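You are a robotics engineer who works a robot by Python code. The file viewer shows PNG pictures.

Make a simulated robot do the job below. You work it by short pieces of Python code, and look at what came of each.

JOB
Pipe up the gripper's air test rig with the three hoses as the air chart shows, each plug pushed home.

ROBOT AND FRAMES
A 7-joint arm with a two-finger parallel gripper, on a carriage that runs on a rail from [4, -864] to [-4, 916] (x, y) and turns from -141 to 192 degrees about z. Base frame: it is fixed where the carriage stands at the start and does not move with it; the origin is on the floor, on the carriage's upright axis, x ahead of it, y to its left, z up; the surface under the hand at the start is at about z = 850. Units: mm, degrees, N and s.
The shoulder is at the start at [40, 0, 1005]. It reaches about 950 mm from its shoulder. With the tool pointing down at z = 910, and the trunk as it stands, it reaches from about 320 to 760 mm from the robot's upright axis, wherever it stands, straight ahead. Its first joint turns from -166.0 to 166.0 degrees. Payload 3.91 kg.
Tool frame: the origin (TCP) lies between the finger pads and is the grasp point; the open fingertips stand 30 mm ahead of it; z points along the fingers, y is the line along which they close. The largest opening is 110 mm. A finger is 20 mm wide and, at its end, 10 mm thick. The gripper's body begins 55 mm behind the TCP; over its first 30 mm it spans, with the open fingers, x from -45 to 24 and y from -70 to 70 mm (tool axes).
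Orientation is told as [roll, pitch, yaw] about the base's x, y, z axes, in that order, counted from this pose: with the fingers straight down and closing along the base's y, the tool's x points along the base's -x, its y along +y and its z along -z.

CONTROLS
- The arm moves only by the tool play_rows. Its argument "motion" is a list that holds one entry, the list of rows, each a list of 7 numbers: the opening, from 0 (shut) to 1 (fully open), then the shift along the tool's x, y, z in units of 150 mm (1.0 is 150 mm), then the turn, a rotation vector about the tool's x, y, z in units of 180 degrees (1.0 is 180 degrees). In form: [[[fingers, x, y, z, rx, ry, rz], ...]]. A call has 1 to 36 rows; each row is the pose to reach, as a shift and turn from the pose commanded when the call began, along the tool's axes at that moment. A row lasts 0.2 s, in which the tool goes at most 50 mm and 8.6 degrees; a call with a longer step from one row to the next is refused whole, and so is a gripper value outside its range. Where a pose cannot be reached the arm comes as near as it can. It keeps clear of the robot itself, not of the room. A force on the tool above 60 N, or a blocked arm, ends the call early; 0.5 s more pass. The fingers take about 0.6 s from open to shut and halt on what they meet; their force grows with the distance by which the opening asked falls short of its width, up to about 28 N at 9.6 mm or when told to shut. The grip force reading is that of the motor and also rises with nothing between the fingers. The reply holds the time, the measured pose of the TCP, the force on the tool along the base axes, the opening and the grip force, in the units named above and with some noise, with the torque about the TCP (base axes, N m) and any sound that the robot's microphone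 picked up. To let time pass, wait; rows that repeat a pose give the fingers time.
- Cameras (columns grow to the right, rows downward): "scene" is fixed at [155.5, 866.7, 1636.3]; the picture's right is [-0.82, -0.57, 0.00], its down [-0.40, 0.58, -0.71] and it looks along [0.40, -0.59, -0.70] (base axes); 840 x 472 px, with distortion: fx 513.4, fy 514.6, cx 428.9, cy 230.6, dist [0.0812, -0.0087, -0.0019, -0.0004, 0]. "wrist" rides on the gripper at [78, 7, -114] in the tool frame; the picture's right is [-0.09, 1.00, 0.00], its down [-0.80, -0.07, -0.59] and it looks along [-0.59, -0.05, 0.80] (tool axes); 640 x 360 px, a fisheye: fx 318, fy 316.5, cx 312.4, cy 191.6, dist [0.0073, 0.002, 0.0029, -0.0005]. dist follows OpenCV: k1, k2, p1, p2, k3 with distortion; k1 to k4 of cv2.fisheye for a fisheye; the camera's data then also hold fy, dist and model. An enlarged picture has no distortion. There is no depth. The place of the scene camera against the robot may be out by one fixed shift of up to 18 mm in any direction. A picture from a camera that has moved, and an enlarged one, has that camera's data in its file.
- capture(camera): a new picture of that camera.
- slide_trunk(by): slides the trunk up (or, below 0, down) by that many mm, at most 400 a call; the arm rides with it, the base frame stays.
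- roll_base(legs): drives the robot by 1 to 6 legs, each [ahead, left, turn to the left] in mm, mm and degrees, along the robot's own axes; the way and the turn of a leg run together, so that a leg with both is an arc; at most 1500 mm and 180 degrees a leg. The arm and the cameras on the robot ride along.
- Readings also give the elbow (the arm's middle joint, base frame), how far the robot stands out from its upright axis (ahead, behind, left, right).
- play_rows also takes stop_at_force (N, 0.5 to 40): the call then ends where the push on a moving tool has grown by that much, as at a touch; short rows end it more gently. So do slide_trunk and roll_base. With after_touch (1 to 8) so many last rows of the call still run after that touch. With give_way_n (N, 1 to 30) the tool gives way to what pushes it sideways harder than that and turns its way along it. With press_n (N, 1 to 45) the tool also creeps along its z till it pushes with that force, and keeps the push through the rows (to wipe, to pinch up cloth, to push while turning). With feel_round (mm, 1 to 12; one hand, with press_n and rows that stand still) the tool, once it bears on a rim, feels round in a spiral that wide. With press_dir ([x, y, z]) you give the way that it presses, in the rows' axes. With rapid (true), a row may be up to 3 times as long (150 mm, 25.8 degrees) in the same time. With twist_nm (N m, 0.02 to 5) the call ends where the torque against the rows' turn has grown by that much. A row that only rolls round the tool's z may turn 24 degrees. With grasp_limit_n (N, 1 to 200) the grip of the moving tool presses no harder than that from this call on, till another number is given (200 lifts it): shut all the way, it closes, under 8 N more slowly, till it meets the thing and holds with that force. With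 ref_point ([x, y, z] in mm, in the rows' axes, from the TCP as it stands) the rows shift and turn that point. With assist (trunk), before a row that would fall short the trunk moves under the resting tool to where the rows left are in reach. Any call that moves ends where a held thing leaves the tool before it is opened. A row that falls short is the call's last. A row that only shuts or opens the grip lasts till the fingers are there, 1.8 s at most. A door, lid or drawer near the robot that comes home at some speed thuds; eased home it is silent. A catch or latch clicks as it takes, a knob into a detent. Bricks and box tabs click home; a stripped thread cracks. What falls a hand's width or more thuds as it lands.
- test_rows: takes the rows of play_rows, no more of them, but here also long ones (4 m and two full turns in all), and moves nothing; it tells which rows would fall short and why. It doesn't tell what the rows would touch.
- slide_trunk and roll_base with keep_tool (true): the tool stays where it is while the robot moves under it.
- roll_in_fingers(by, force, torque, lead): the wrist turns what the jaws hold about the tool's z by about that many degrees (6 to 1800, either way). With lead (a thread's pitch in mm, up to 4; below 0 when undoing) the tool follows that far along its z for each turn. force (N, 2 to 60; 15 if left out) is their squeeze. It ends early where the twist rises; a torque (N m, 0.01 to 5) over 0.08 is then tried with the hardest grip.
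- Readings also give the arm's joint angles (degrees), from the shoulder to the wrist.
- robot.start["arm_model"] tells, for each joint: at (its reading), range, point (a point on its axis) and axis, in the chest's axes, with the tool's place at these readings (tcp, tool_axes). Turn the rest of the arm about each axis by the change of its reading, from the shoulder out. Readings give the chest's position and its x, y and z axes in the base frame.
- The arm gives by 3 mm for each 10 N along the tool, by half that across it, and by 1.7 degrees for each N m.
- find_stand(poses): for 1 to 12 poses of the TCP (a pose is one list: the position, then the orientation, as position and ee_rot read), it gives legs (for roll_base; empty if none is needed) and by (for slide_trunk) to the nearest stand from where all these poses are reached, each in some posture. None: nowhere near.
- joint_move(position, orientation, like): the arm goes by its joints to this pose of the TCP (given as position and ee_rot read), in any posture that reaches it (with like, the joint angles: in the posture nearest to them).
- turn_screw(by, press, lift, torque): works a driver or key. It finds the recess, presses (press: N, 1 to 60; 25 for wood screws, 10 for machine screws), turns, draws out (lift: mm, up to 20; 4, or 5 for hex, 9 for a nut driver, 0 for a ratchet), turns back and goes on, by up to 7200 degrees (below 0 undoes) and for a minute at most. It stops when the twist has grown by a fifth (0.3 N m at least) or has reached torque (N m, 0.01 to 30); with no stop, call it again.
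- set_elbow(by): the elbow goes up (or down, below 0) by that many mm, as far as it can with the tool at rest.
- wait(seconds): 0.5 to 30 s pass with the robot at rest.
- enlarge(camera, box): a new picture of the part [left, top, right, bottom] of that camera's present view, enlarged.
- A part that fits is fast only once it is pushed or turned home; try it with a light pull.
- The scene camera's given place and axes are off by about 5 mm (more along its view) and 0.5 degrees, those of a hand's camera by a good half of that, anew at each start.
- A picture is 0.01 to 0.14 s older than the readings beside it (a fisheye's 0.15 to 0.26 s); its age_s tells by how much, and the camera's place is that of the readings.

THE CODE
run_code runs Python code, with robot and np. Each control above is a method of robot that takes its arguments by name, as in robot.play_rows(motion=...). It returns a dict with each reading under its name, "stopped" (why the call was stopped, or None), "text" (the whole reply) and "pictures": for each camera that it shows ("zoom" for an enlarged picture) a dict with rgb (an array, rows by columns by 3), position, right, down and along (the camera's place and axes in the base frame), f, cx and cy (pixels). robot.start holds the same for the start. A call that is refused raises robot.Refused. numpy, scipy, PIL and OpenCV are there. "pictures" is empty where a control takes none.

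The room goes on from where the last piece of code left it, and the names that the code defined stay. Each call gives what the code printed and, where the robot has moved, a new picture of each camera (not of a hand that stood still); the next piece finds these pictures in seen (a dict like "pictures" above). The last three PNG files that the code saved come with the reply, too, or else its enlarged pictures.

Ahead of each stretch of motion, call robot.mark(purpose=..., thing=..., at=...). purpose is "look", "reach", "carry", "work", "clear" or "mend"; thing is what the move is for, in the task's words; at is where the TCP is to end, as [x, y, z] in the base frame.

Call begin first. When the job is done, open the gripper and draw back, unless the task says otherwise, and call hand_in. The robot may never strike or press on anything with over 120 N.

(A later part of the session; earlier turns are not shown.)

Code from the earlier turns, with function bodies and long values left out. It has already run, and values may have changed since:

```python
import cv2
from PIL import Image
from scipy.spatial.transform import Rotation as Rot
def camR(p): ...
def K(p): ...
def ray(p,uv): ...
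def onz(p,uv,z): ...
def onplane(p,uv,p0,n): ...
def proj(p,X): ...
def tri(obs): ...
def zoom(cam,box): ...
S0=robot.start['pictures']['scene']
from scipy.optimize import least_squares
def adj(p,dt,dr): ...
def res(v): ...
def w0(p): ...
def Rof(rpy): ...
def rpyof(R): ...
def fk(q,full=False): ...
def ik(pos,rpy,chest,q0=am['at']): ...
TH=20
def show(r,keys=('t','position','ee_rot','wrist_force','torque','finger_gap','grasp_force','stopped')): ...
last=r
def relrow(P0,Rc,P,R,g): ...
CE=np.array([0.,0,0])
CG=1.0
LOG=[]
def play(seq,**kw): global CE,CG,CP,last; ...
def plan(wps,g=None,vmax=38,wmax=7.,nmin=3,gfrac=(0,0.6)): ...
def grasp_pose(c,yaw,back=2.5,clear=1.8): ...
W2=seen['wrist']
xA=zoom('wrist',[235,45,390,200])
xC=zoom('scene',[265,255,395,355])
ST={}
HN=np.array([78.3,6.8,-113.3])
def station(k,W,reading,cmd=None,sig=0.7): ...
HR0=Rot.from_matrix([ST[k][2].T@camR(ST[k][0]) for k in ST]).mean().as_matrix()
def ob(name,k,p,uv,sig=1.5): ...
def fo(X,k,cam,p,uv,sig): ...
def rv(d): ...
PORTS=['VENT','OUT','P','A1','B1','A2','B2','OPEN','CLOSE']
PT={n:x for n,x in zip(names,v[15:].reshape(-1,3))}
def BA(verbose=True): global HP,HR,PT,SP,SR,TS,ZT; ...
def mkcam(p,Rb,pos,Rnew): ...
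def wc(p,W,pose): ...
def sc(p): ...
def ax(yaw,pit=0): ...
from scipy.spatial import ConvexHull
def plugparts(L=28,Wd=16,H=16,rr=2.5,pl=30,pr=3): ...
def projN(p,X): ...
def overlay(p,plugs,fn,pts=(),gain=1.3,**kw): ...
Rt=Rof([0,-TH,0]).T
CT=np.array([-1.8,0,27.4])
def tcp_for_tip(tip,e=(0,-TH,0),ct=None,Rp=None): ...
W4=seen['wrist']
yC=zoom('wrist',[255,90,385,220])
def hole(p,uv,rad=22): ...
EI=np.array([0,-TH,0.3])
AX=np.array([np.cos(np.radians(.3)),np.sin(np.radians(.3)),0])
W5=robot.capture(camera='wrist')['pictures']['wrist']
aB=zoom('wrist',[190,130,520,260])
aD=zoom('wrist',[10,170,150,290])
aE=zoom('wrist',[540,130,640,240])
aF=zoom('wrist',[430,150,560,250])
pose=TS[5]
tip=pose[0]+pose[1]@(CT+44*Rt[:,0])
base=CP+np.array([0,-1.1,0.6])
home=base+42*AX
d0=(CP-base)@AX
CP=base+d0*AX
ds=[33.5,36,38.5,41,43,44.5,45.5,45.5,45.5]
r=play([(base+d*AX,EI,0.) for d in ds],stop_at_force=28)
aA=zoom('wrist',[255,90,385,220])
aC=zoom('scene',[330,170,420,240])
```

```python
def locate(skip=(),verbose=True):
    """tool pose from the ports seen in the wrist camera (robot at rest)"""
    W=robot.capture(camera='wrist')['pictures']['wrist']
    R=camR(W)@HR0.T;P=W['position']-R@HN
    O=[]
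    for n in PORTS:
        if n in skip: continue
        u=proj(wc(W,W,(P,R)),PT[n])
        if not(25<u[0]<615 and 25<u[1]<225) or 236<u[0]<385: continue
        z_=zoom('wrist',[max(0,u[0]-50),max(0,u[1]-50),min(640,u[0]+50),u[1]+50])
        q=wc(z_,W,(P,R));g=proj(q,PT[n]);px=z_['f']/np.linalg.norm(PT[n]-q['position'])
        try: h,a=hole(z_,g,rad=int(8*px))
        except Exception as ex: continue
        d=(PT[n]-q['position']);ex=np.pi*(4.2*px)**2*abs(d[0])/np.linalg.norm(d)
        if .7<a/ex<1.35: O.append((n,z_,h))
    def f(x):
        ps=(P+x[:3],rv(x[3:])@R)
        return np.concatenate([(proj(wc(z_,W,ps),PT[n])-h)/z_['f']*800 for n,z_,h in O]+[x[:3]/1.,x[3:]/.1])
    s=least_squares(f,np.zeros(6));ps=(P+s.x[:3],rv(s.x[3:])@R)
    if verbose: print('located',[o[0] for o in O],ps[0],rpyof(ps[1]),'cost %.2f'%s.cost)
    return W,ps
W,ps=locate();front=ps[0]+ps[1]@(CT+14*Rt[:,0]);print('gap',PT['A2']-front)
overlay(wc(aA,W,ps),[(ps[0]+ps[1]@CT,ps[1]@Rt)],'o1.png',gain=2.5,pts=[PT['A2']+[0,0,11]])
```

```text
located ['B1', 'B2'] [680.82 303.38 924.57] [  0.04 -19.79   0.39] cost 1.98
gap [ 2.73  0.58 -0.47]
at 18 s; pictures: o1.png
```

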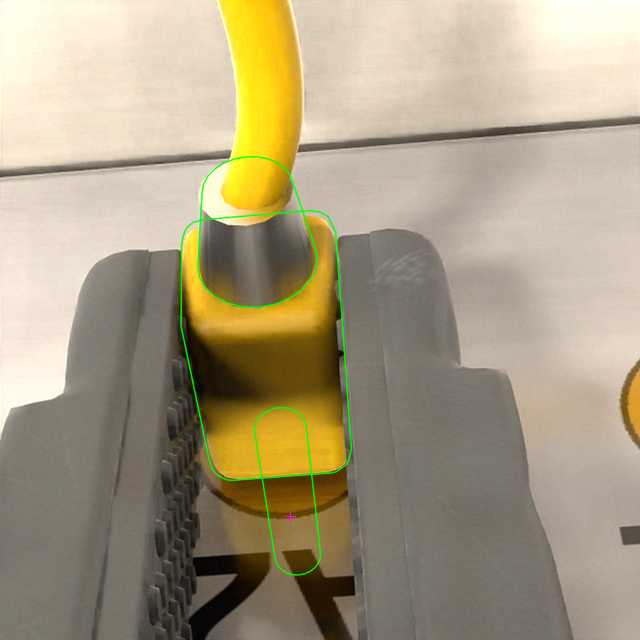

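```python
ds=[47,48.5,50,51.5,52.5,52.5,52.5]
r=play([(base+d*AX+[0,0,.3],EI,0.) for d in ds],stop_at_force=16);print([l for l in r['text'].split('\n') if l.split(':')[0] not in ('t','position','ee_rot','torque','finger_gap','grasp_force','joint angles','elbow','stands out','chest axes','robot x, y, heading','trunk travel left (down, up)')])
W,ps=locate();front=ps[0]+ps[1]@(CT+14*Rt[:,0]);print('gap',PT['A2']-front)
aA=zoom('wrist',[255,90,385,220])
overlay(wc(aA,W,ps),[(ps[0]+ps[1]@CT,ps[1]@Rt)],'o1.png',gain=2.5,pts=[PT['A2']+[0,0,11]])
```

```text
cmd [694.33 302.74 924.95] [  0.  -20.    0.3]
{'t': 19.8, 'position': [683.8, 302.6, 925.3], 'ee_rot': [0.2, -18.9, 0.4], 'wrist_force': [-23.7, 1.3, 2.3], 'torque': [0.05, 0.36, -0.02], 'finger_gap': 14.9, 'grasp_force': 27.8, 'stopped': None}
['wrist_force: [-23.7, 1.3, 2.3]', 'mean force: [-23.89, 1.43, 2.02]', "joints allow a turn about the tool's z of: [210.0, -210.0]", 'chest position: [-2.4, 303.4, 1004.9]', 'heard: snap']
located ['B1', 'B2'] [683.47 303.55 925.01] [  0.09 -18.93   0.31] cost 0.78
gap [ 0.46  0.41 -0.54]
at 20 s; pictures: scene, wrist, o1.png
```

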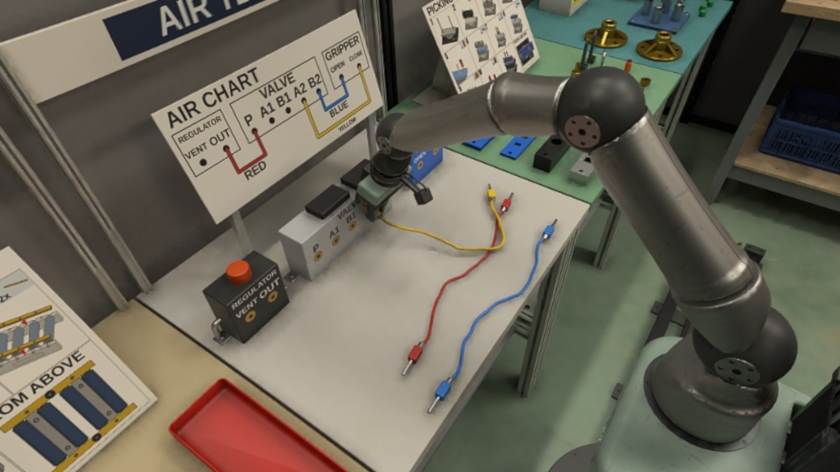

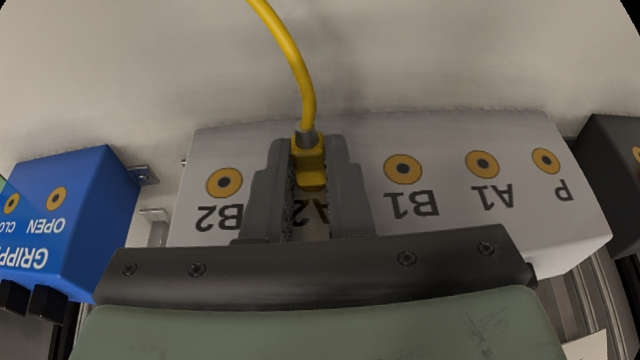

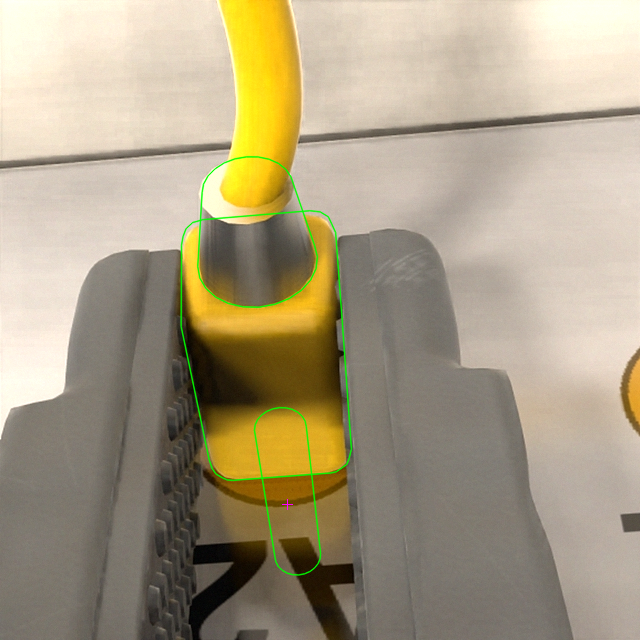

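```python
def brief(r): print([l for l in r['text'].split('\n') if l.split(':')[0] in ('mean force','heard')])
ds=[47,42,39,39,39]
r=play([(base+d*AX+[0,0,.3],EI,0.) for d in ds]);brief(r)
W,ps=locate();front=ps[0]+ps[1]@(CT+14*Rt[:,0]);print('gap',PT['A2']-front)
fA=zoom('scene',[450,170,560,260])
```

```text
cmd [680.83 302.67 924.95] [  0.  -20.    0.3]
{'t': 20.9, 'position': [682.3, 303.4, 924.3], 'ee_rot': [0.0, -20.5, 0.4], 'wrist_force': [11.2, 0.7, -1.6], 'torque': [0.03, -0.14, -0.01], 'finger_gap': 14.9, 'grasp_force': 28.2, 'stopped': None}
['mean force: [10.73, 1.45, -2.23]']
located ['B1', 'B2'] [682.29 303.7  923.93] [ -0.08 -20.57   0.36] cost 1.42
gap [ 0.92  0.34 -0.17]
at 21 s; pictures: scene, wrist, 093_zoom.png, 094_zoom.png, 095_zoom.png
```

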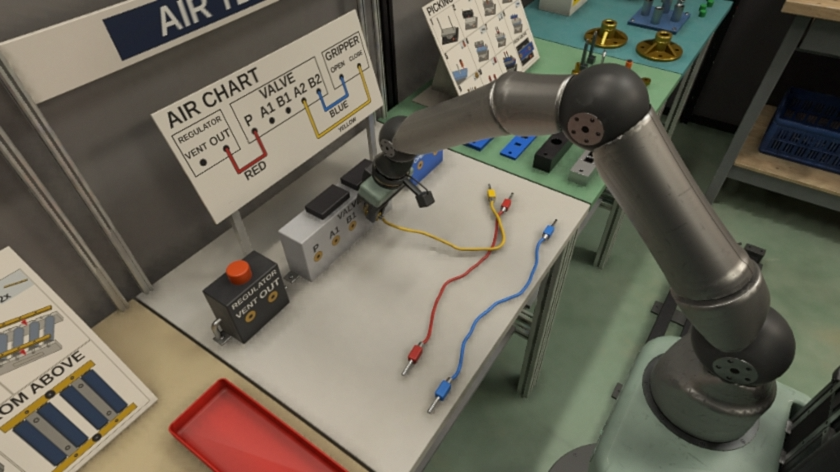

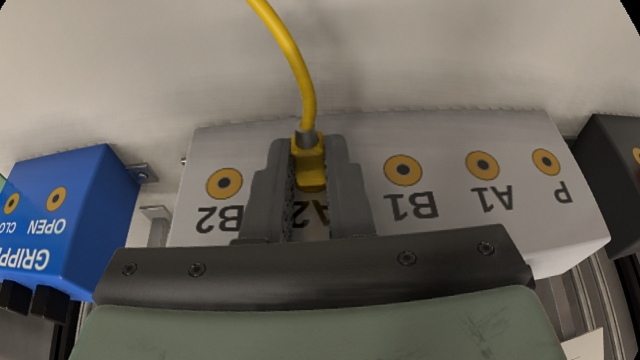

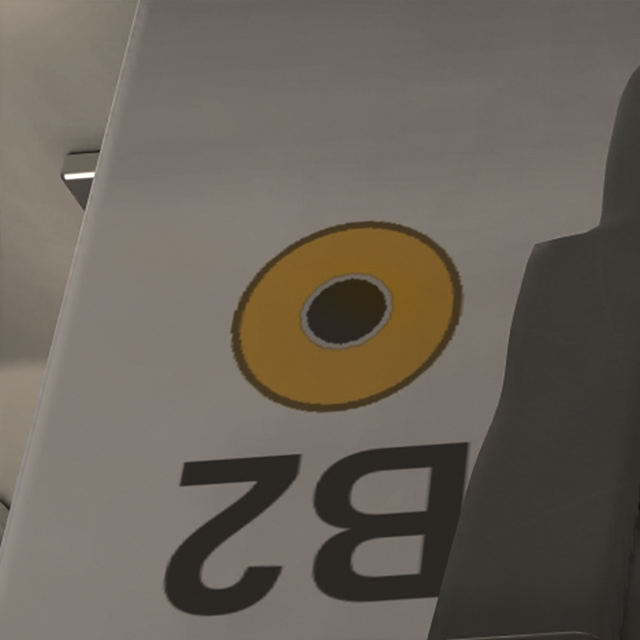

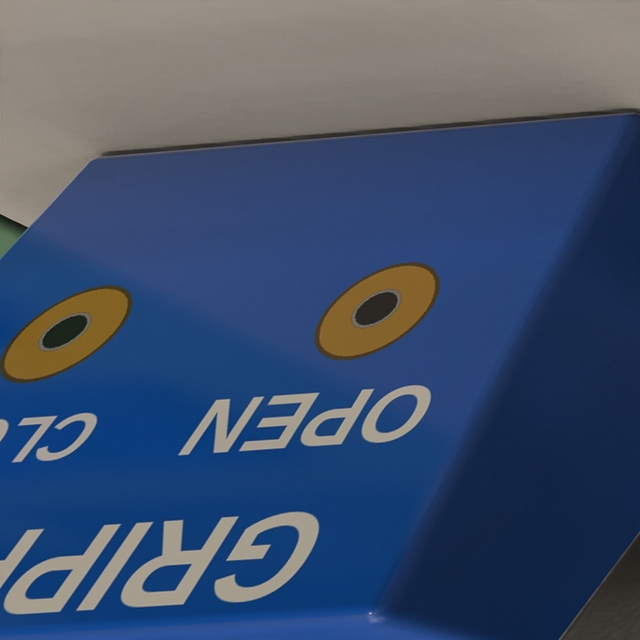

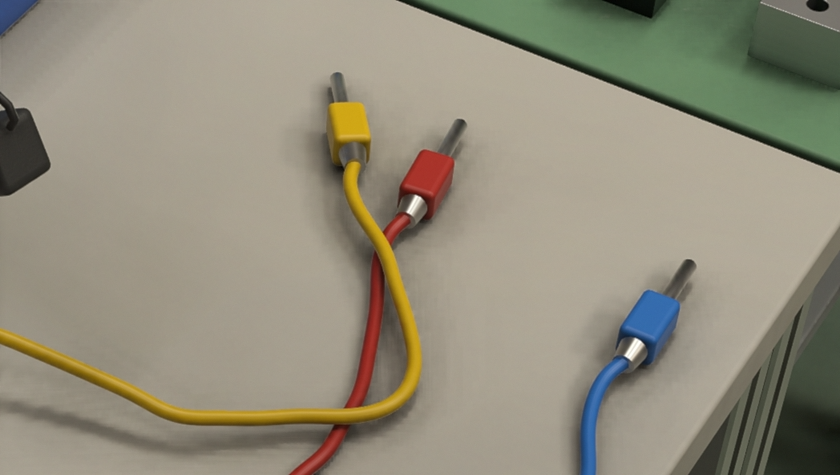

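```python
ZP=857.6;ZT=849.6
def plug_from(p,utip,urear,z=None):
    z=ZP if z is None else z
    t=onz(p,utip,z);b=onz(p,urear,z);d=t-b;L=np.linalg.norm(d);d/=L
    c=((b+24*d)+(t-43*d))/2;yaw=np.degrees(np.arctan2(d[1],d[0]));print('plug',c,'yaw %.1f len %.1f'%(yaw,L));return c,yaw
c,yaw=plug_from(sc(fA),(337,77),(353,161))
cr,yr=plug_from(sc(fA),(461,124),(406,218))
overlay(sc(fA),[(c,ax(yaw)),(cr,ax(yr))],'o1.png')
print(ax(yaw).T@(cr-c))
```

```text
plug [544.18  73.52 857.6 ] yaw -53.2 len 55.5
plug [500.81  83.52 857.6 ] yaw -82.0 len 66.2
[-33.97 -28.76   0.  ]
at 21 s; pictures: o1.png
```

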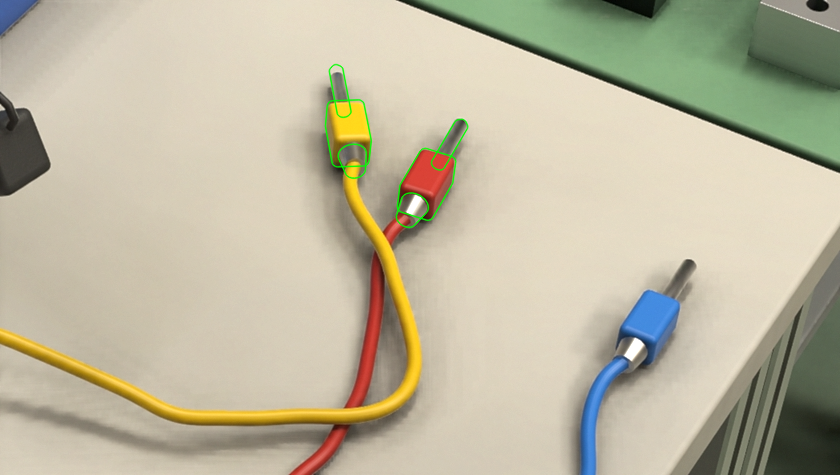

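```python
def grasp_pose2(c,yaw,pit=0.,back=2.5,clear=1.8,roll=0.):
    """pit>0: nose up"""
    Rp=ax(yaw,pit)@rv([roll,0,0]);R=Rp@Rt.T;tz=R[:,2]
    onaxis=np.array(c)-back*Rp[:,0]
    ztip=ZT+clear+10*abs(R[2,0])+24*abs(R[2,1])
    s=min((ztip-onaxis[2])/tz[2],5.)
    return onaxis+tz*s-30*tz,rpyof(R)
def release(neutral,thing,up=(-18,0,42),g=31/110):
    out=neutral+np.array(up)
    robot.mark(purpose='clear',thing=thing,at=list(out))
    e=CE.copy()
    return play([(neutral,e,0.),(neutral,e,g)]+[(neutral+np.array(up)*f,e,g) for f in (.2,.55,1)])
r=release(base+41.3*AX+[0,0,.1],'yellow hose plug in valve A2');brief(r)
gp,ge=grasp_pose2([543,75.5,860],-53,-9.5);print(gp,ge)
robot.mark(purpose='reach',thing='yellow hose, second plug',at=list(gp))
r=play(plan([[590,190,975,0,-15,-28],np.r_[gp+[0,0,50],ge]],g=34/110))
W6=robot.capture(camera='wrist')['pictures']['wrist'];station(6,W6,last,(CP,CE))
bA=zoom('wrist',[235,45,390,200]);bB=zoom('scene',[450,160,540,230]);bC=zoom('scene',[335,180,415,245])
```

```text
cmd [665.13 302.68 966.75] [  0.  -20.    0.3]
{'t': 22.6, 'position': [664.5, 303.3, 966.9], 'ee_rot': [-0.4, -20.1, 0.4], 'wrist_force': [0.1, 1.4, -0.5], 'torque': [0.01, 0.0, -0.02], 'finger_gap': 30.7, 'grasp_force': 0.0, 'stopped': None}
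[]
[538.77  81.11 884.99] [  0.  -10.5 -53. ]
cmd [538.77  81.11 934.99] [  0.  -10.5 -53. ]
{'t': 25.0, 'position': [537.2, 80.6, 934.6], 'ee_rot': [-0.1, -10.3, -53.0], 'wrist_force': [-0.5, 0.2, -0.2], 'torque': [0.01, 0.01, 0.0], 'finger_gap': 34.2, 'grasp_force': 0.0, 'stopped': None}
at 25 s; pictures: scene, wrist, 100_zoom.png, 101_zoom.png, 102_zoom.png
```

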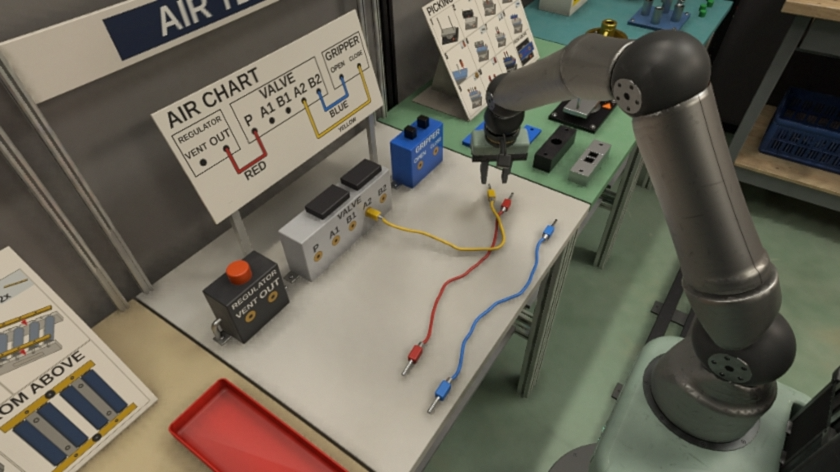

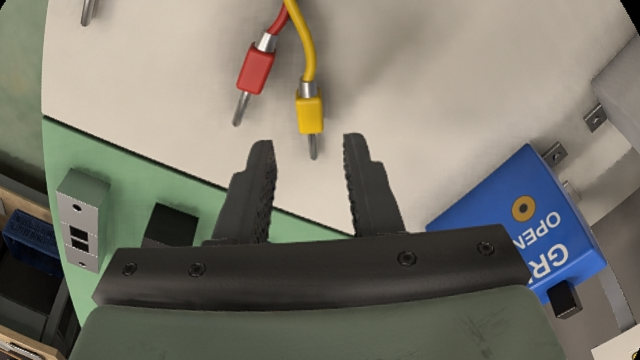

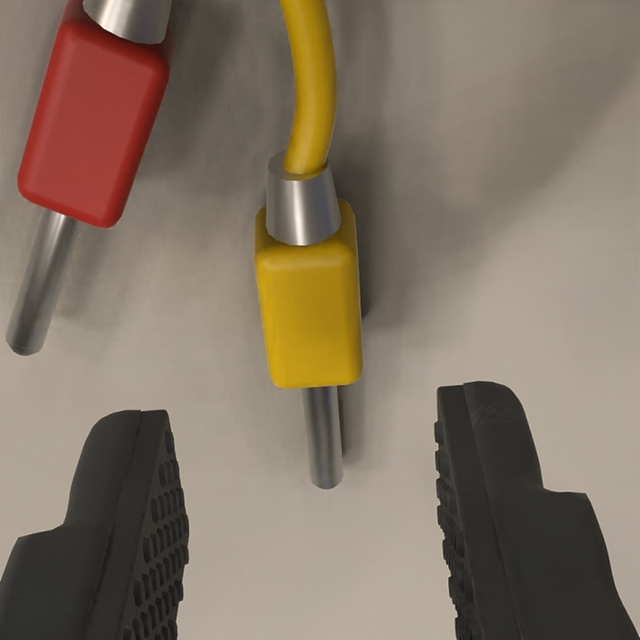

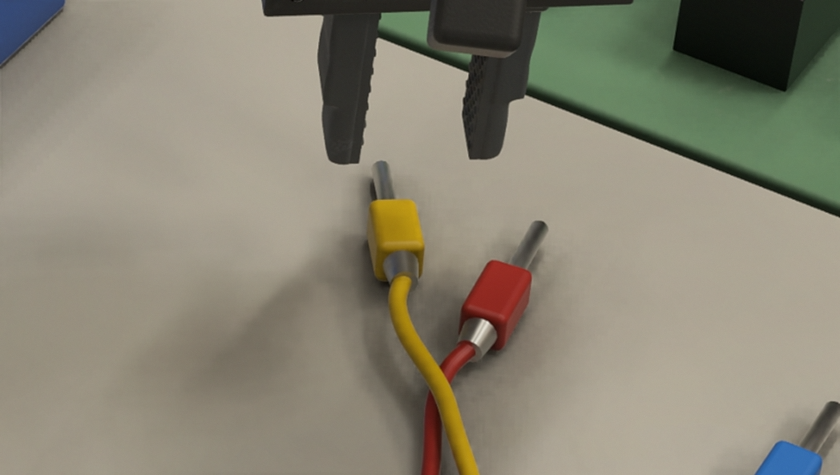

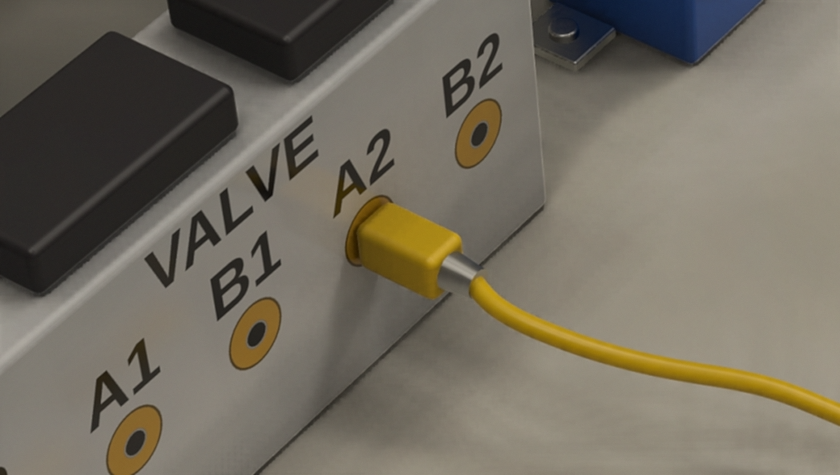

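```python
def cmask(p,col):
    hsv=cv2.cvtColor(cv2.GaussianBlur(p['rgb'],(0,0),.7),cv2.COLOR_RGB2HSV);h,s_,v_=hsv[...,0].astype(int),hsv[...,1],hsv[...,2]
    m={'y':(h>14)&(h<35)&(s_>140),'r':((h<9)|(h>170))&(s_>115),'b':(h>98)&(h<120)&(s_>95)}[col]&(v_>22)
    return m.astype(np.uint8)
DIRS=np.array([[np.cos(a),np.sin(a)] for a in np.linspace(0,2*np.pi,24,endpoint=False)])
DIM=dict(L=28,Wd=16,H=16,rr=2.5)
def support(p,col,c,R,grow=14):
    m=cmask(p,col);u=projN(p,plugparts(**DIM)[0]@R.T+c);h=u[ConvexHull(u).vertices]
    roi=np.zeros_like(m);cv2.fillConvexPoly(roi,np.round(h).astype(np.int32),1);roi=cv2.dilate(roi,np.ones((2*grow+1,)*2,np.uint8))
    m=cv2.morphologyEx(m*roi,cv2.MORPH_OPEN,np.ones((3,3),np.uint8))
    n,lab,st,_=cv2.connectedComponentsWithStats(m);k=1+np.argmax(st[1:,4]);yy,xx=np.nonzero(lab==k)
    return (np.c_[xx,yy]@DIRS.T).max(0)+.4
def fitplug(views,col,c,R,dims=False,prior=(20,20),verbose=True):
    """views: (cam, tip_uv (end of the pin's outline) or None, rear_uv or None)"""
    sup=[support(v_[0],col,c,R) for v_ in views]
    def f(x):
        cc=c+x[:3];RR=R@rv(x[3:6]);D=dict(zip(DIM,np.array(list(DIM.values()))+x[6:10])) if dims else DIM
        body=plugparts(**D)[0]@RR.T+cc;r=[x[:3]/prior[0],x[3:6]/prior[1]]
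        for (p,ut,ur),s_ in zip(views,sup):
            r.append(((projN(p,body)@DIRS.T).max(0)-s_)/1.5)
            if ut is not None:
                u=projN(p,np.array([cc+RR[:,0]*41,cc]));a=(u[0]-u[1])/np.linalg.norm(u[0]-u[1])
                r.append((u[0]+a*3.*p['f']/np.linalg.norm(cc+RR[:,0]*41-p['position'])-ut)/.8)
            if ur is not None: r.append((projN(p,np.array([cc-RR[:,0]*24]))[0]-ur)/2.)
        return np.concatenate(r)
    s=least_squares(f,np.zeros(10 if dims else 6),loss='soft_l1');cc=c+s.x[:3];RR=R@rv(s.x[3:6])
    e=Rot.from_matrix(RR).as_euler('xyz',degrees=True)
    if verbose: print('fit',cc,'roll %.1f nose-up %.1f yaw %.1f'%(e[0],-e[1],e[2]),'cost %.1f'%s.cost,s.x[6:])
    return cc,RR,e
fitplug([(wc(xA,W2,TS[2]),(331,420),(283,96)),(sc(xC),(315,439),None)],'y',np.array([613.1,550.8,857.8]),ax(97.5),dims=True)
p6=ST[6][1:3];print(p6[0])
cc,RR,e=fitplug([(wc(bA,W6,p6),(327,489),(300,165)),(sc(bB),(380,161),None)],'y',np.array([543,75.5,860]),ax(-53,-9.5),dims=True)
overlay(wc(bA,W6,p6),[(cc,RR),(cr,ax(yr))],'o1.png');overlay(sc(bB),[(cc,RR)],'o2.png')
c2,R2,_=fitplug([(sc(bC),None,None)],'y',PT['A2']-14*AX,ax(.3),prior=(1,1));overlay(sc(bC),[(PT['A2']-14*AX,ax(.3))],'o3.png')
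```

```text
fit [613.26 551.45 857.01] roll -0.7 nose-up 0.1 yaw 97.8 cost 5.3 [-0.87 -0.4  -0.53 -0.08]
[537.34  80.64 934.07]
fit [543.32  73.79 857.87] roll -0.3 nose-up -5.1 yaw -54.1 cost 14.4 [ 0.12 -0.33 -0.97  0.12]
fit [695.84 304.98 899.92] roll 0.2 nose-up 2.4 yaw 2.1 cost 28.0 []
at 25 s; pictures: o1.png, o2.png, o3.png
```

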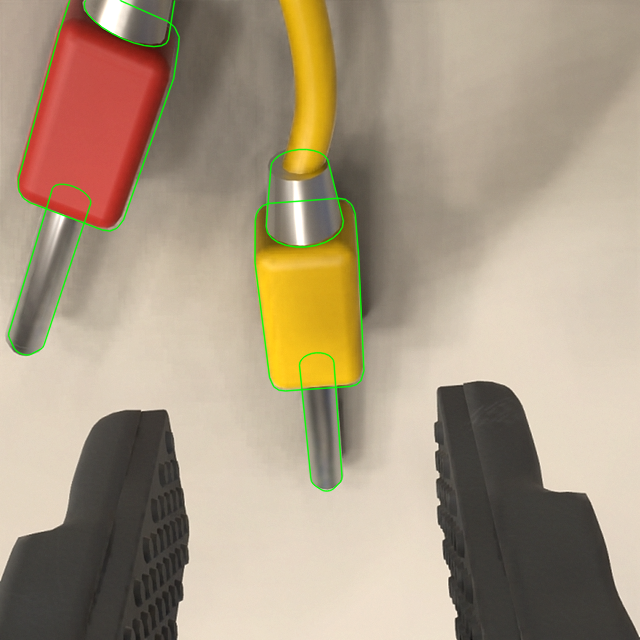

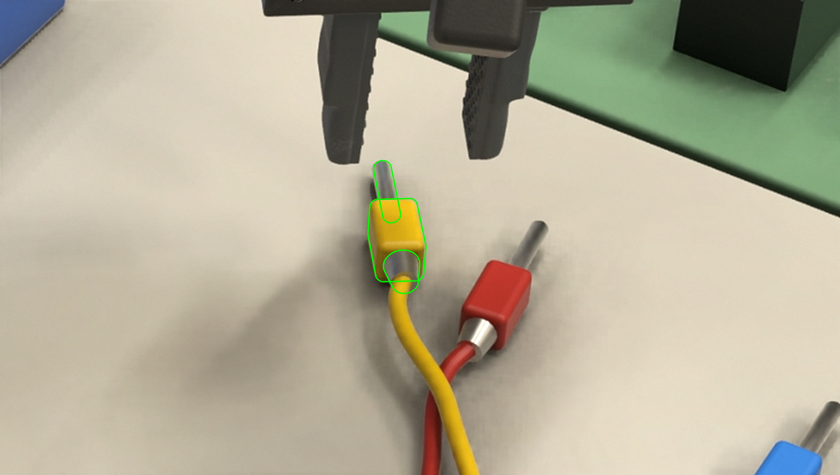

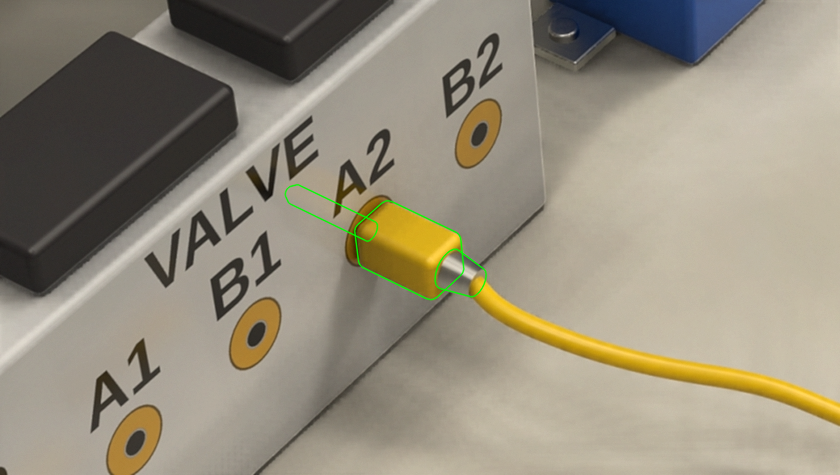

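```python
DIM=dict(L=27.5,Wd=15.6,H=15.4,rr=2.5)
CP=CP+(p6[0]-CP)*0.9
gp,ge=grasp_pose2([543.0,74.3,858.6],-54.1,-8);print(gp,ge)
r=play(plan([np.r_[gp,ge]],g=30/110,vmax=22)+[(gp,ge,0.0)])
W7=robot.capture(camera='wrist')['pictures']['wrist'];station(7,W7,last,(CP,CE))
gA=zoom('wrist',[255,90,385,220]);ps=ST[7][1:3]
overlay(wc(gA,W7,ps),[(ps[0]+ps[1]@CT,ps[1]@Rt)],'o1.png',gain=1.8)
```

```text
[538.5   80.52 883.4 ] [ -0.  -12.  -54.1]
cmd [538.5   80.52 883.4 ] [ -0.  -12.  -54.1]
{'t': 26.9, 'position': [537.6, 80.0, 884.5], 'ee_rot': [-0.1, -11.9, -54.2], 'wrist_force': [0.5, 0.6, 0.2], 'torque': [0.01, -0.05, -0.02], 'finger_gap': 14.7, 'grasp_force': 28.6, 'stopped': None}
at 27 s; pictures: scene, wrist, o1.png
```

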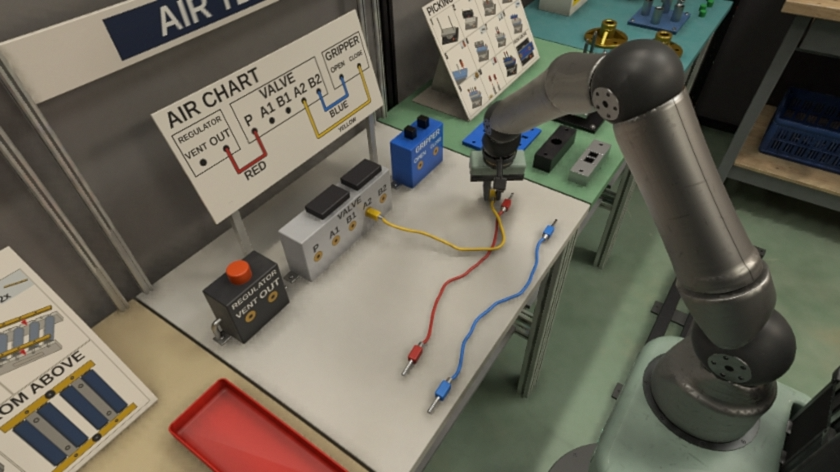

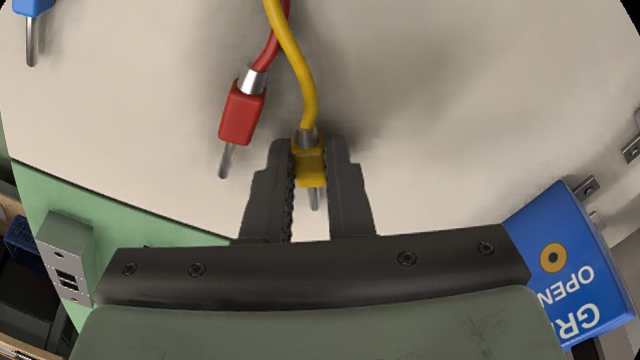

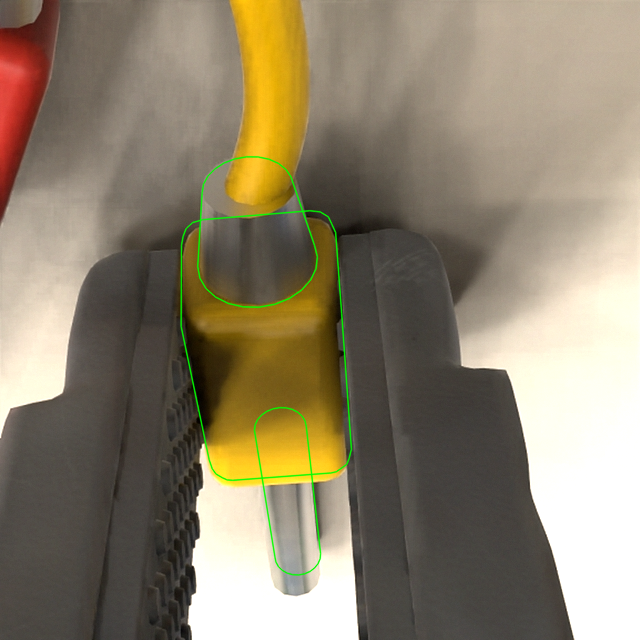

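```python
RN=Rof([0,-TH,0])
def inhand(p,W,col,ut,ur=None,fn='o1.png'):
    q=wc(p,W,(np.zeros(3),RN))
    cc,RR,e=fitplug([(q,ut,ur)],col,RN@CT,np.eye(3),prior=(1.0,6))
    overlay(q,[(cc,RR)],fn,gain=1.8,**DIM)
    print('ct',RN.T@cc,'tip',cc+44*RR[:,0]);return RN.T@cc,RN.T@RR,e
inhand(yC,W4,'y',(305,576),(246,193),'o2.png')
ct2,Rp2,e2=inhand(gA,W7,'y',(296,596),(249,187))
```

```text
fit [ 11.27   0.   -24.93] roll 1.4 nose-up 0.1 yaw 0.8 cost 12.2 []
ct [-2.07  0.   27.29] tip [ 55.27   0.61 -24.84]
fit [ 10.78  -0.07 -24.  ] roll 0.8 nose-up 3.3 yaw -0.7 cost 9.5 []
ct [-1.92 -0.07 26.24] tip [ 54.7   -0.57 -21.43]
at 27 s; pictures: o2.png, o1.png
```

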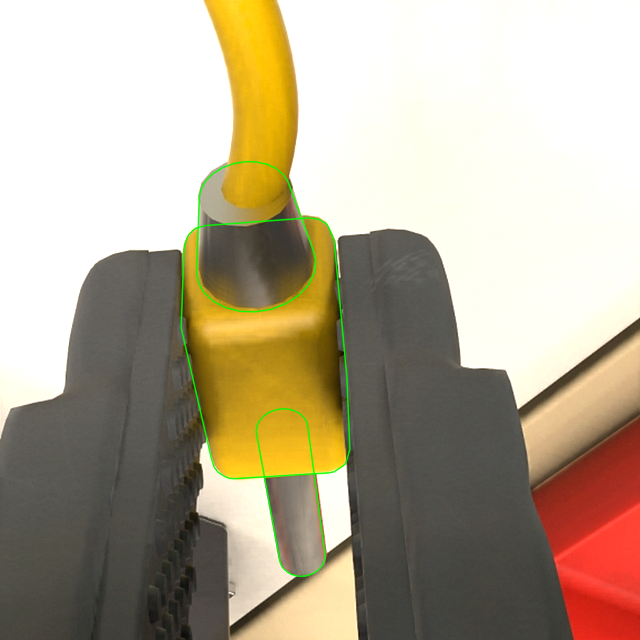

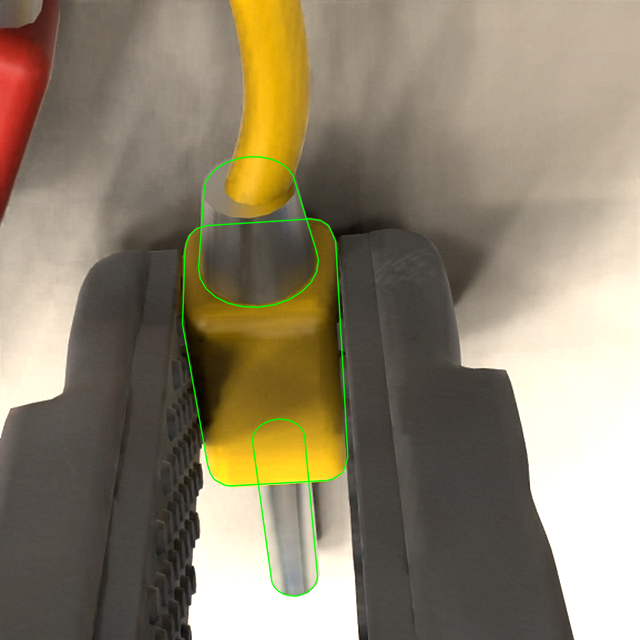

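```python
def carry_to(port,ct,Rp,e,via,thing):
    ei=np.array([0,-TH+e[1]*-1*1.0 if False else -TH-e[1],0.3-e[2]])
    pre=tcp_for_tip(PT[port]-12*AX,ei,ct,Rp);print('axis',Rof(ei)@Rp[:,0],pre,ei)
    robot.mark(purpose='carry',thing=thing,at=list(pre))
    return play(plan(via+[np.r_[pre,ei]]))
def look_pre(port):
    W,ps=locate(skip=DONE)
    a=zoom('wrist',[255,100,385,230]);u=proj(sc(S0),PT[port]-25*AX);b=zoom('scene',[u[0]-45,u[1]-35,u[0]+45,u[1]+35])
    Image.fromarray(np.clip(a['rgb']*1.8,0,255).astype(np.uint8)).save('a.png');Image.fromarray(b['rgb']).save('b.png')
    return W,ps,a,b
DONE=['A2']
r=carry_to('CLOSE',ct2,Rp2,e2,[[560,72,920,0,-14,-38]],'yellow hose plug to gripper CLOSE')
W,ps,a,b=look_pre('CLOSE')
```

```text
axis [1.   0.01 0.  ] [644.39  51.28 923.48] [  0.   -16.65   0.95]
STOP stopped in row 5: the held thing left the tool; the commanded pose is now the measured one
cmd [574.3  67.  922.9] [  0.   -16.65   0.95]
{'t': 28.2, 'position': [574.3, 67.0, 922.9], 'ee_rot': [0.2, -14.8, -29.5], 'wrist_force': [0.6, -0.3, -0.5], 'torque': [0.02, -0.01, 0.03], 'finger_gap': 0.0, 'grasp_force': 22.1, 'stopped': 'stopped in row 5: the held thing left the tool; the commanded pose is now the measured one'}
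located [] [573.5   65.55 922.53] [  0.15 -14.85 -29.44] cost 0.00
at 28 s; pictures: scene, wrist, a.png, b.png
```

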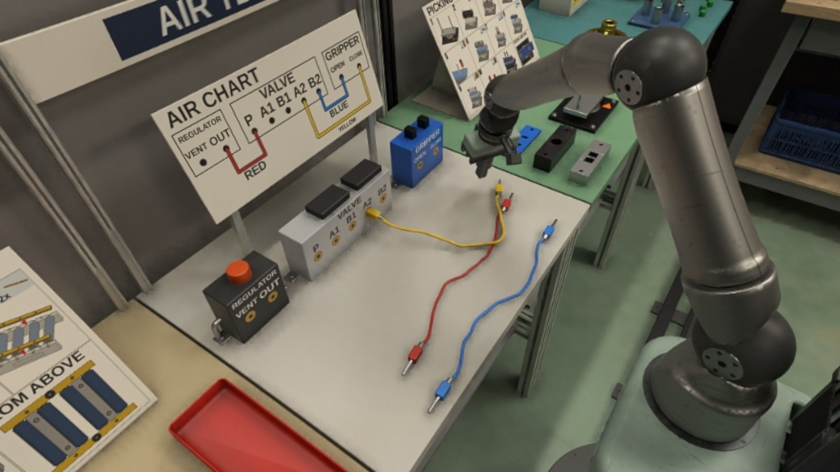

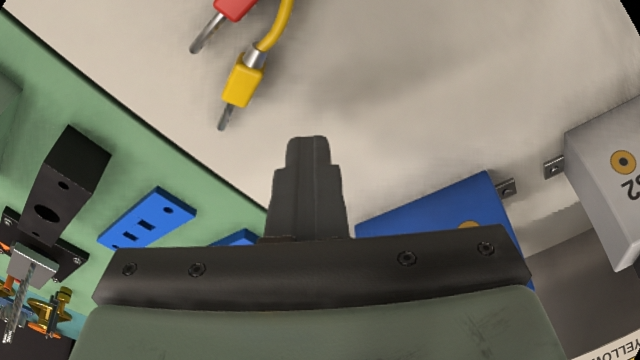

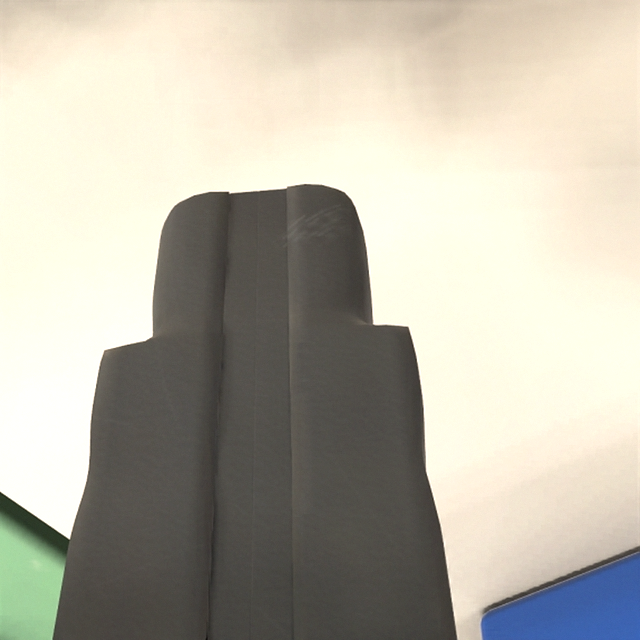

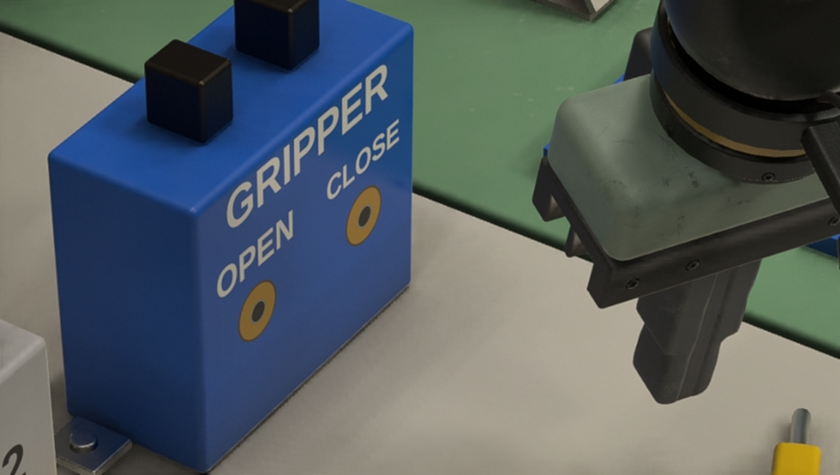

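```python
print(r['text'])
CE=np.array([0.15,-14.85,-29.45]);CP=np.array([573.9,66.3,922.7])
W8=W;p8=(CP.copy(),Rof(CE))
cA=zoom('wrist',[165,0,315,145]);cB=zoom('scene',[460,160,550,230]);cC=zoom('scene',[350,160,560,290])
```

```text
t: 28.2
position: [574.3, 67.0, 922.9]
ee_rot: [0.2, -14.8, -29.5]
wrist_force: [0.6, -0.3, -0.5]
torque: [0.02, -0.01, 0.03]
finger_gap: 0.0
grasp_force: 22.1
joint angles: [12.8, 31.3, -14.2, 97.4, 10.0, 37.7, -1.8]
elbow: [263.0, 243.1, 1313.3]
joints allow a turn about the tool's z of: [210.0, -220.0]
trunk travel left (down, up): [-450.0, 140.0]
robot x, y, heading: [-1.2, 301.6, 0.1]
stands out: [610.0, 209.0, 823.0, 1378.0]
chest position: [-0.9, 302.5, 1005.6]
chest axes: [[1.0, 0.0, 0.0001], [0.0, 1.0, 0.0001], [-0.0001, -0.0001, 1.0]]
stopped in row 5: the held thing left the tool; the commanded pose is now the measured one
at 28 s; pictures: 113_zoom.png, 114_zoom.png, 115_zoom.png
```

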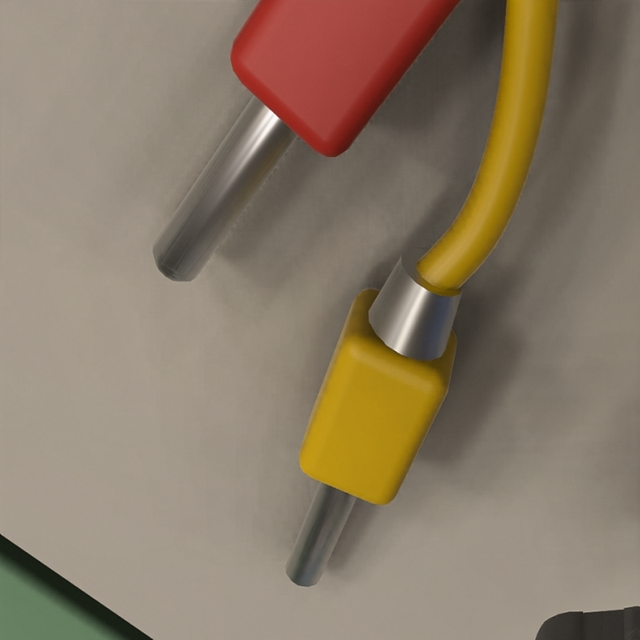

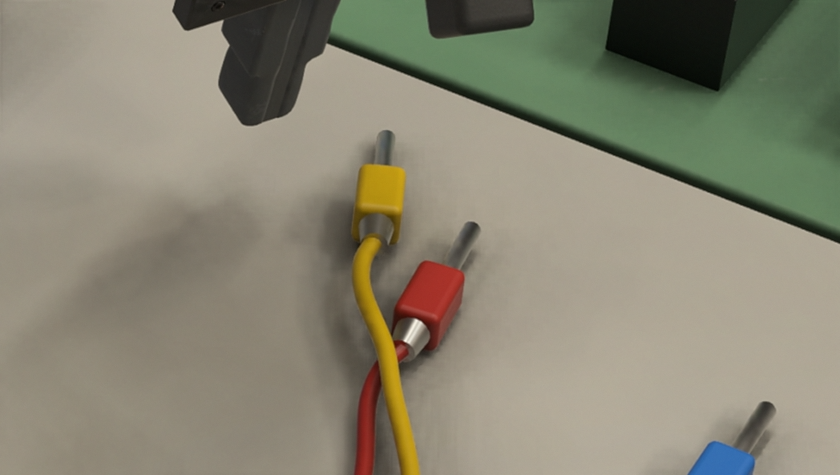

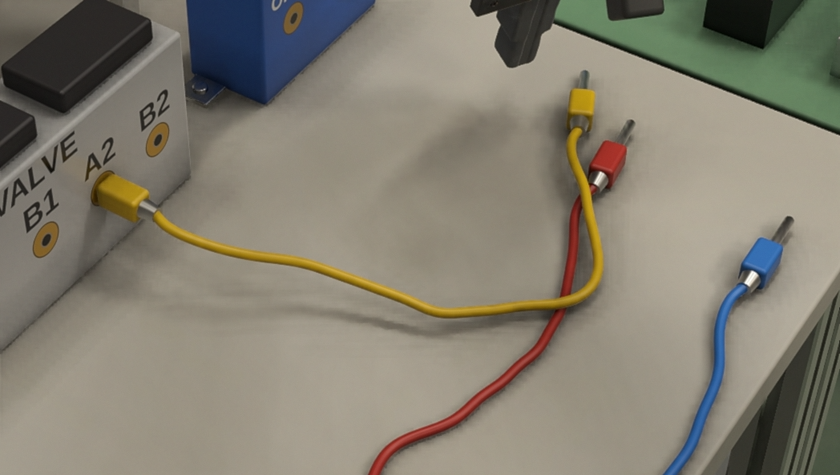

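```python
c,yaw=plug_from(sc(cB),(386,135),(373,240),860)
cc,RR,e=fitplug([(wc(cA,W8,p8),(297,585),(432,271)),(sc(cB),(387,130),None)],'y',c,ax(yaw,-8))
cc,RR,e=fitplug([(wc(cA,W8,p8),(297,585),(432,271)),(sc(cB),(387,130),None)],'y',cc,RR)
cr,yr=plug_from(sc(cB),(473,227),(403,347))
overlay(wc(cA,W8,p8),[(cc,RR),(cr,ax(yr))],'o1.png',**DIM);overlay(sc(cB),[(cc,RR),(cr,ax(yr))],'o2.png',**DIM)
for d in (14,30,44): print(ax(e[2]).T@(cr+ax(yr)[:,0]*d-cc))
print(cc+RR[:,0]*41)
```

```text
plug [537.38  51.55 860.  ] yaw -65.5 len 55.5
fit [541.77  45.28 854.72] roll 0.5 nose-up -4.9 yaw -64.0 cost 70.5 []
fit [541.62  45.64 855.88] roll 0.7 nose-up -4.2 yaw -63.8 cost 71.5 []
plug [500.7  83.1 857.6] yaw -82.0 len 65.6
[-38.4  -24.51   1.72]
[-23.2  -29.51   1.72]
[ -9.9  -33.89   1.72]
[559.71   8.96 852.87]
at 28 s; pictures: o1.png, o2.png
```

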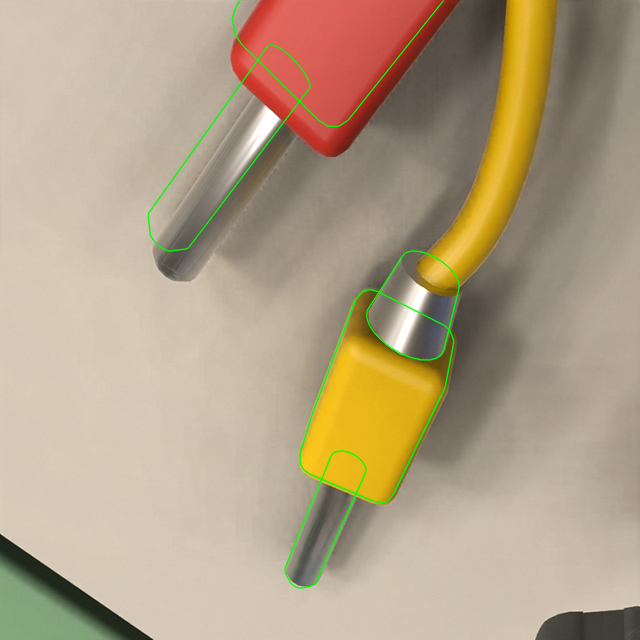

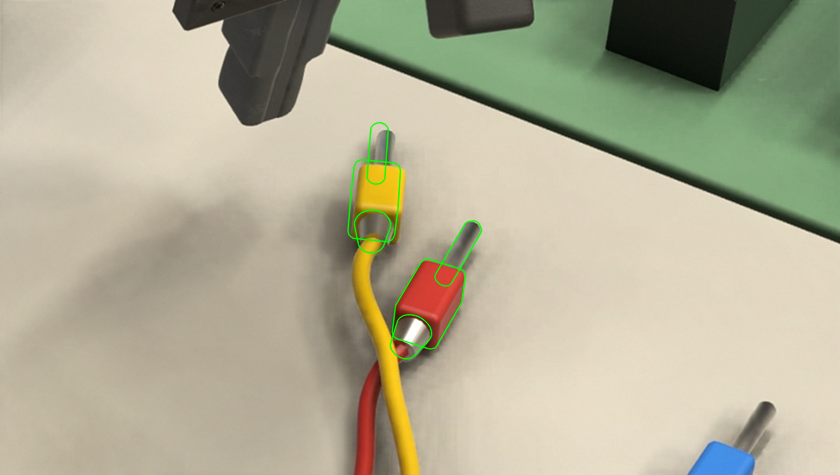

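```python
def here():
    W=robot.capture(camera='wrist')['pictures']['wrist'];R=camR(W)@HR0.T;return W,(W['position']-R@HN,R)
print(W8['position'],cA['position'])
W8,p8=here();print(W8['position'],p8[0],rpyof(p8[1]))
cA=zoom('wrist',[165,0,315,145])
cc,RR,e=fitplug([(wc(cA,W8,p8),(297,585),(432,271)),(sc(cB),(387,130),None)],'y',cc,RR)
overlay(wc(cA,W8,p8),[(cc,RR),(cr,ax(yr))],'o1.png',**DIM);overlay(sc(cB),[(cc,RR),(cr,ax(yr))],'o2.png',**DIM)
print(cc+RR[:,0]*41)
```

```text
[ 485.5  122.7 1012. ] [ 485.5  122.7 1012. ]
[ 485.5  122.7 1012. ] [573.5   65.55 922.53] [  0.15 -14.85 -29.44]
fit [541.53  44.44 854.71] roll 0.8 nose-up -3.7 yaw -63.8 cost 58.3 []
[559.6    7.73 852.07]
at 28 s; pictures: o1.png, o2.png
```

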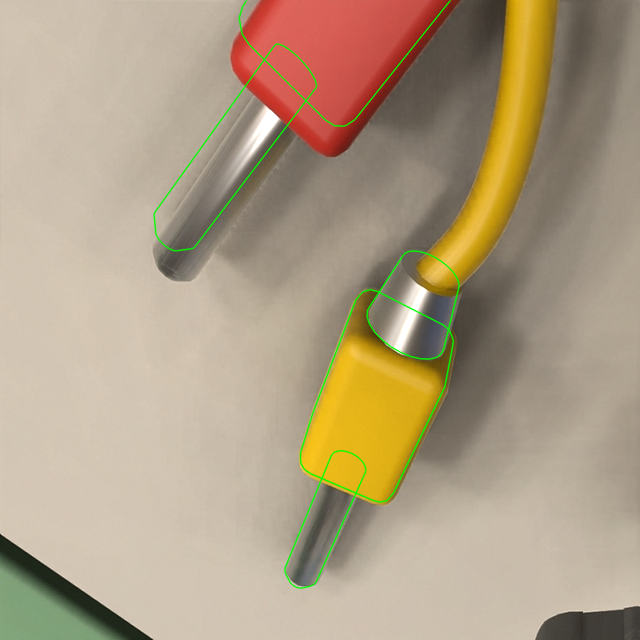

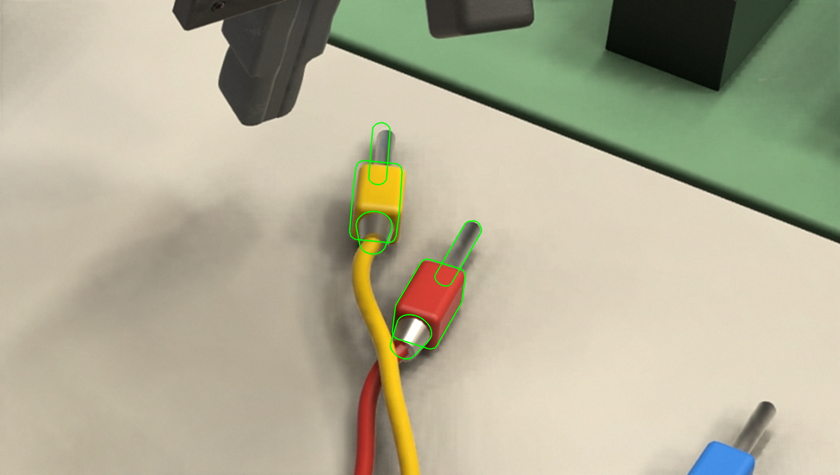

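```python
def play(seq,**kw):
    global CP,CE,CG,last
    Rc=Rof(CE)
    rows=[relrow(CP,Rc,p,Rof(e),g) for p,e,g in seq]
    r=robot.play_rows(motion=[rows],**kw);last=r;E0=CE
    CP,CE,CG=np.array(seq[-1][0],float),np.array(seq[-1][1],float),seq[-1][2]
    if r['stopped']:
        print('STOP',r['stopped']);CP=np.array(r['position'],float)
        if np.abs(CE-E0).max()>.05 or 'measured' in r['stopped']: CE=np.array(r['ee_rot'],float)
    LOG.append((CP.copy(),CE.copy(),{k:v for k,v in r.items() if k!='pictures'}))
    print('cmd',CP,CE);show(r);brief(r)
    return r
def grasp_pose3(c,yaw,tilt,pit=0.,back=2.0,clear=1.0):
    Rp=ax(yaw,pit);e=np.array([0,-tilt,yaw],float);R=Rof(e);tz=R[:,2]
    onaxis=np.array(c)-back*Rp[:,0];ztip=ZT+clear+10*abs(R[2,0])
    return onaxis+tz*(ztip-onaxis[2])/tz[2]-30*tz,e
gp,ge=grasp_pose3([538.3,49.5,858.8],-65.3,11,-6)
robot.mark(purpose='mend',thing='yellow hose, second plug',at=list(gp))
r=play(plan([np.r_[gp+[0,0,30],ge]],g=34/110,gfrac=(0,.4)))
W9,p9=here();print(p9[0])
bA=zoom('wrist',[235,60,390,215]);bB=zoom('scene',[460,160,550,230])
```

```text
cmd [535.6   55.36 911.96] [  0.  -11.  -65.3]
{'t': 30.1, 'position': [535.9, 55.2, 913.0], 'ee_rot': [0.2, -10.8, -65.1], 'wrist_force': [0.0, -0.2, 0.0], 'torque': [0.0, 0.01, 0.01], 'finger_gap': 32.0, 'grasp_force': 0.1, 'stopped': None}
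[]
[535.49  55.92 911.78]
at 30 s; pictures: scene, wrist, 120_zoom.png, 121_zoom.png
```

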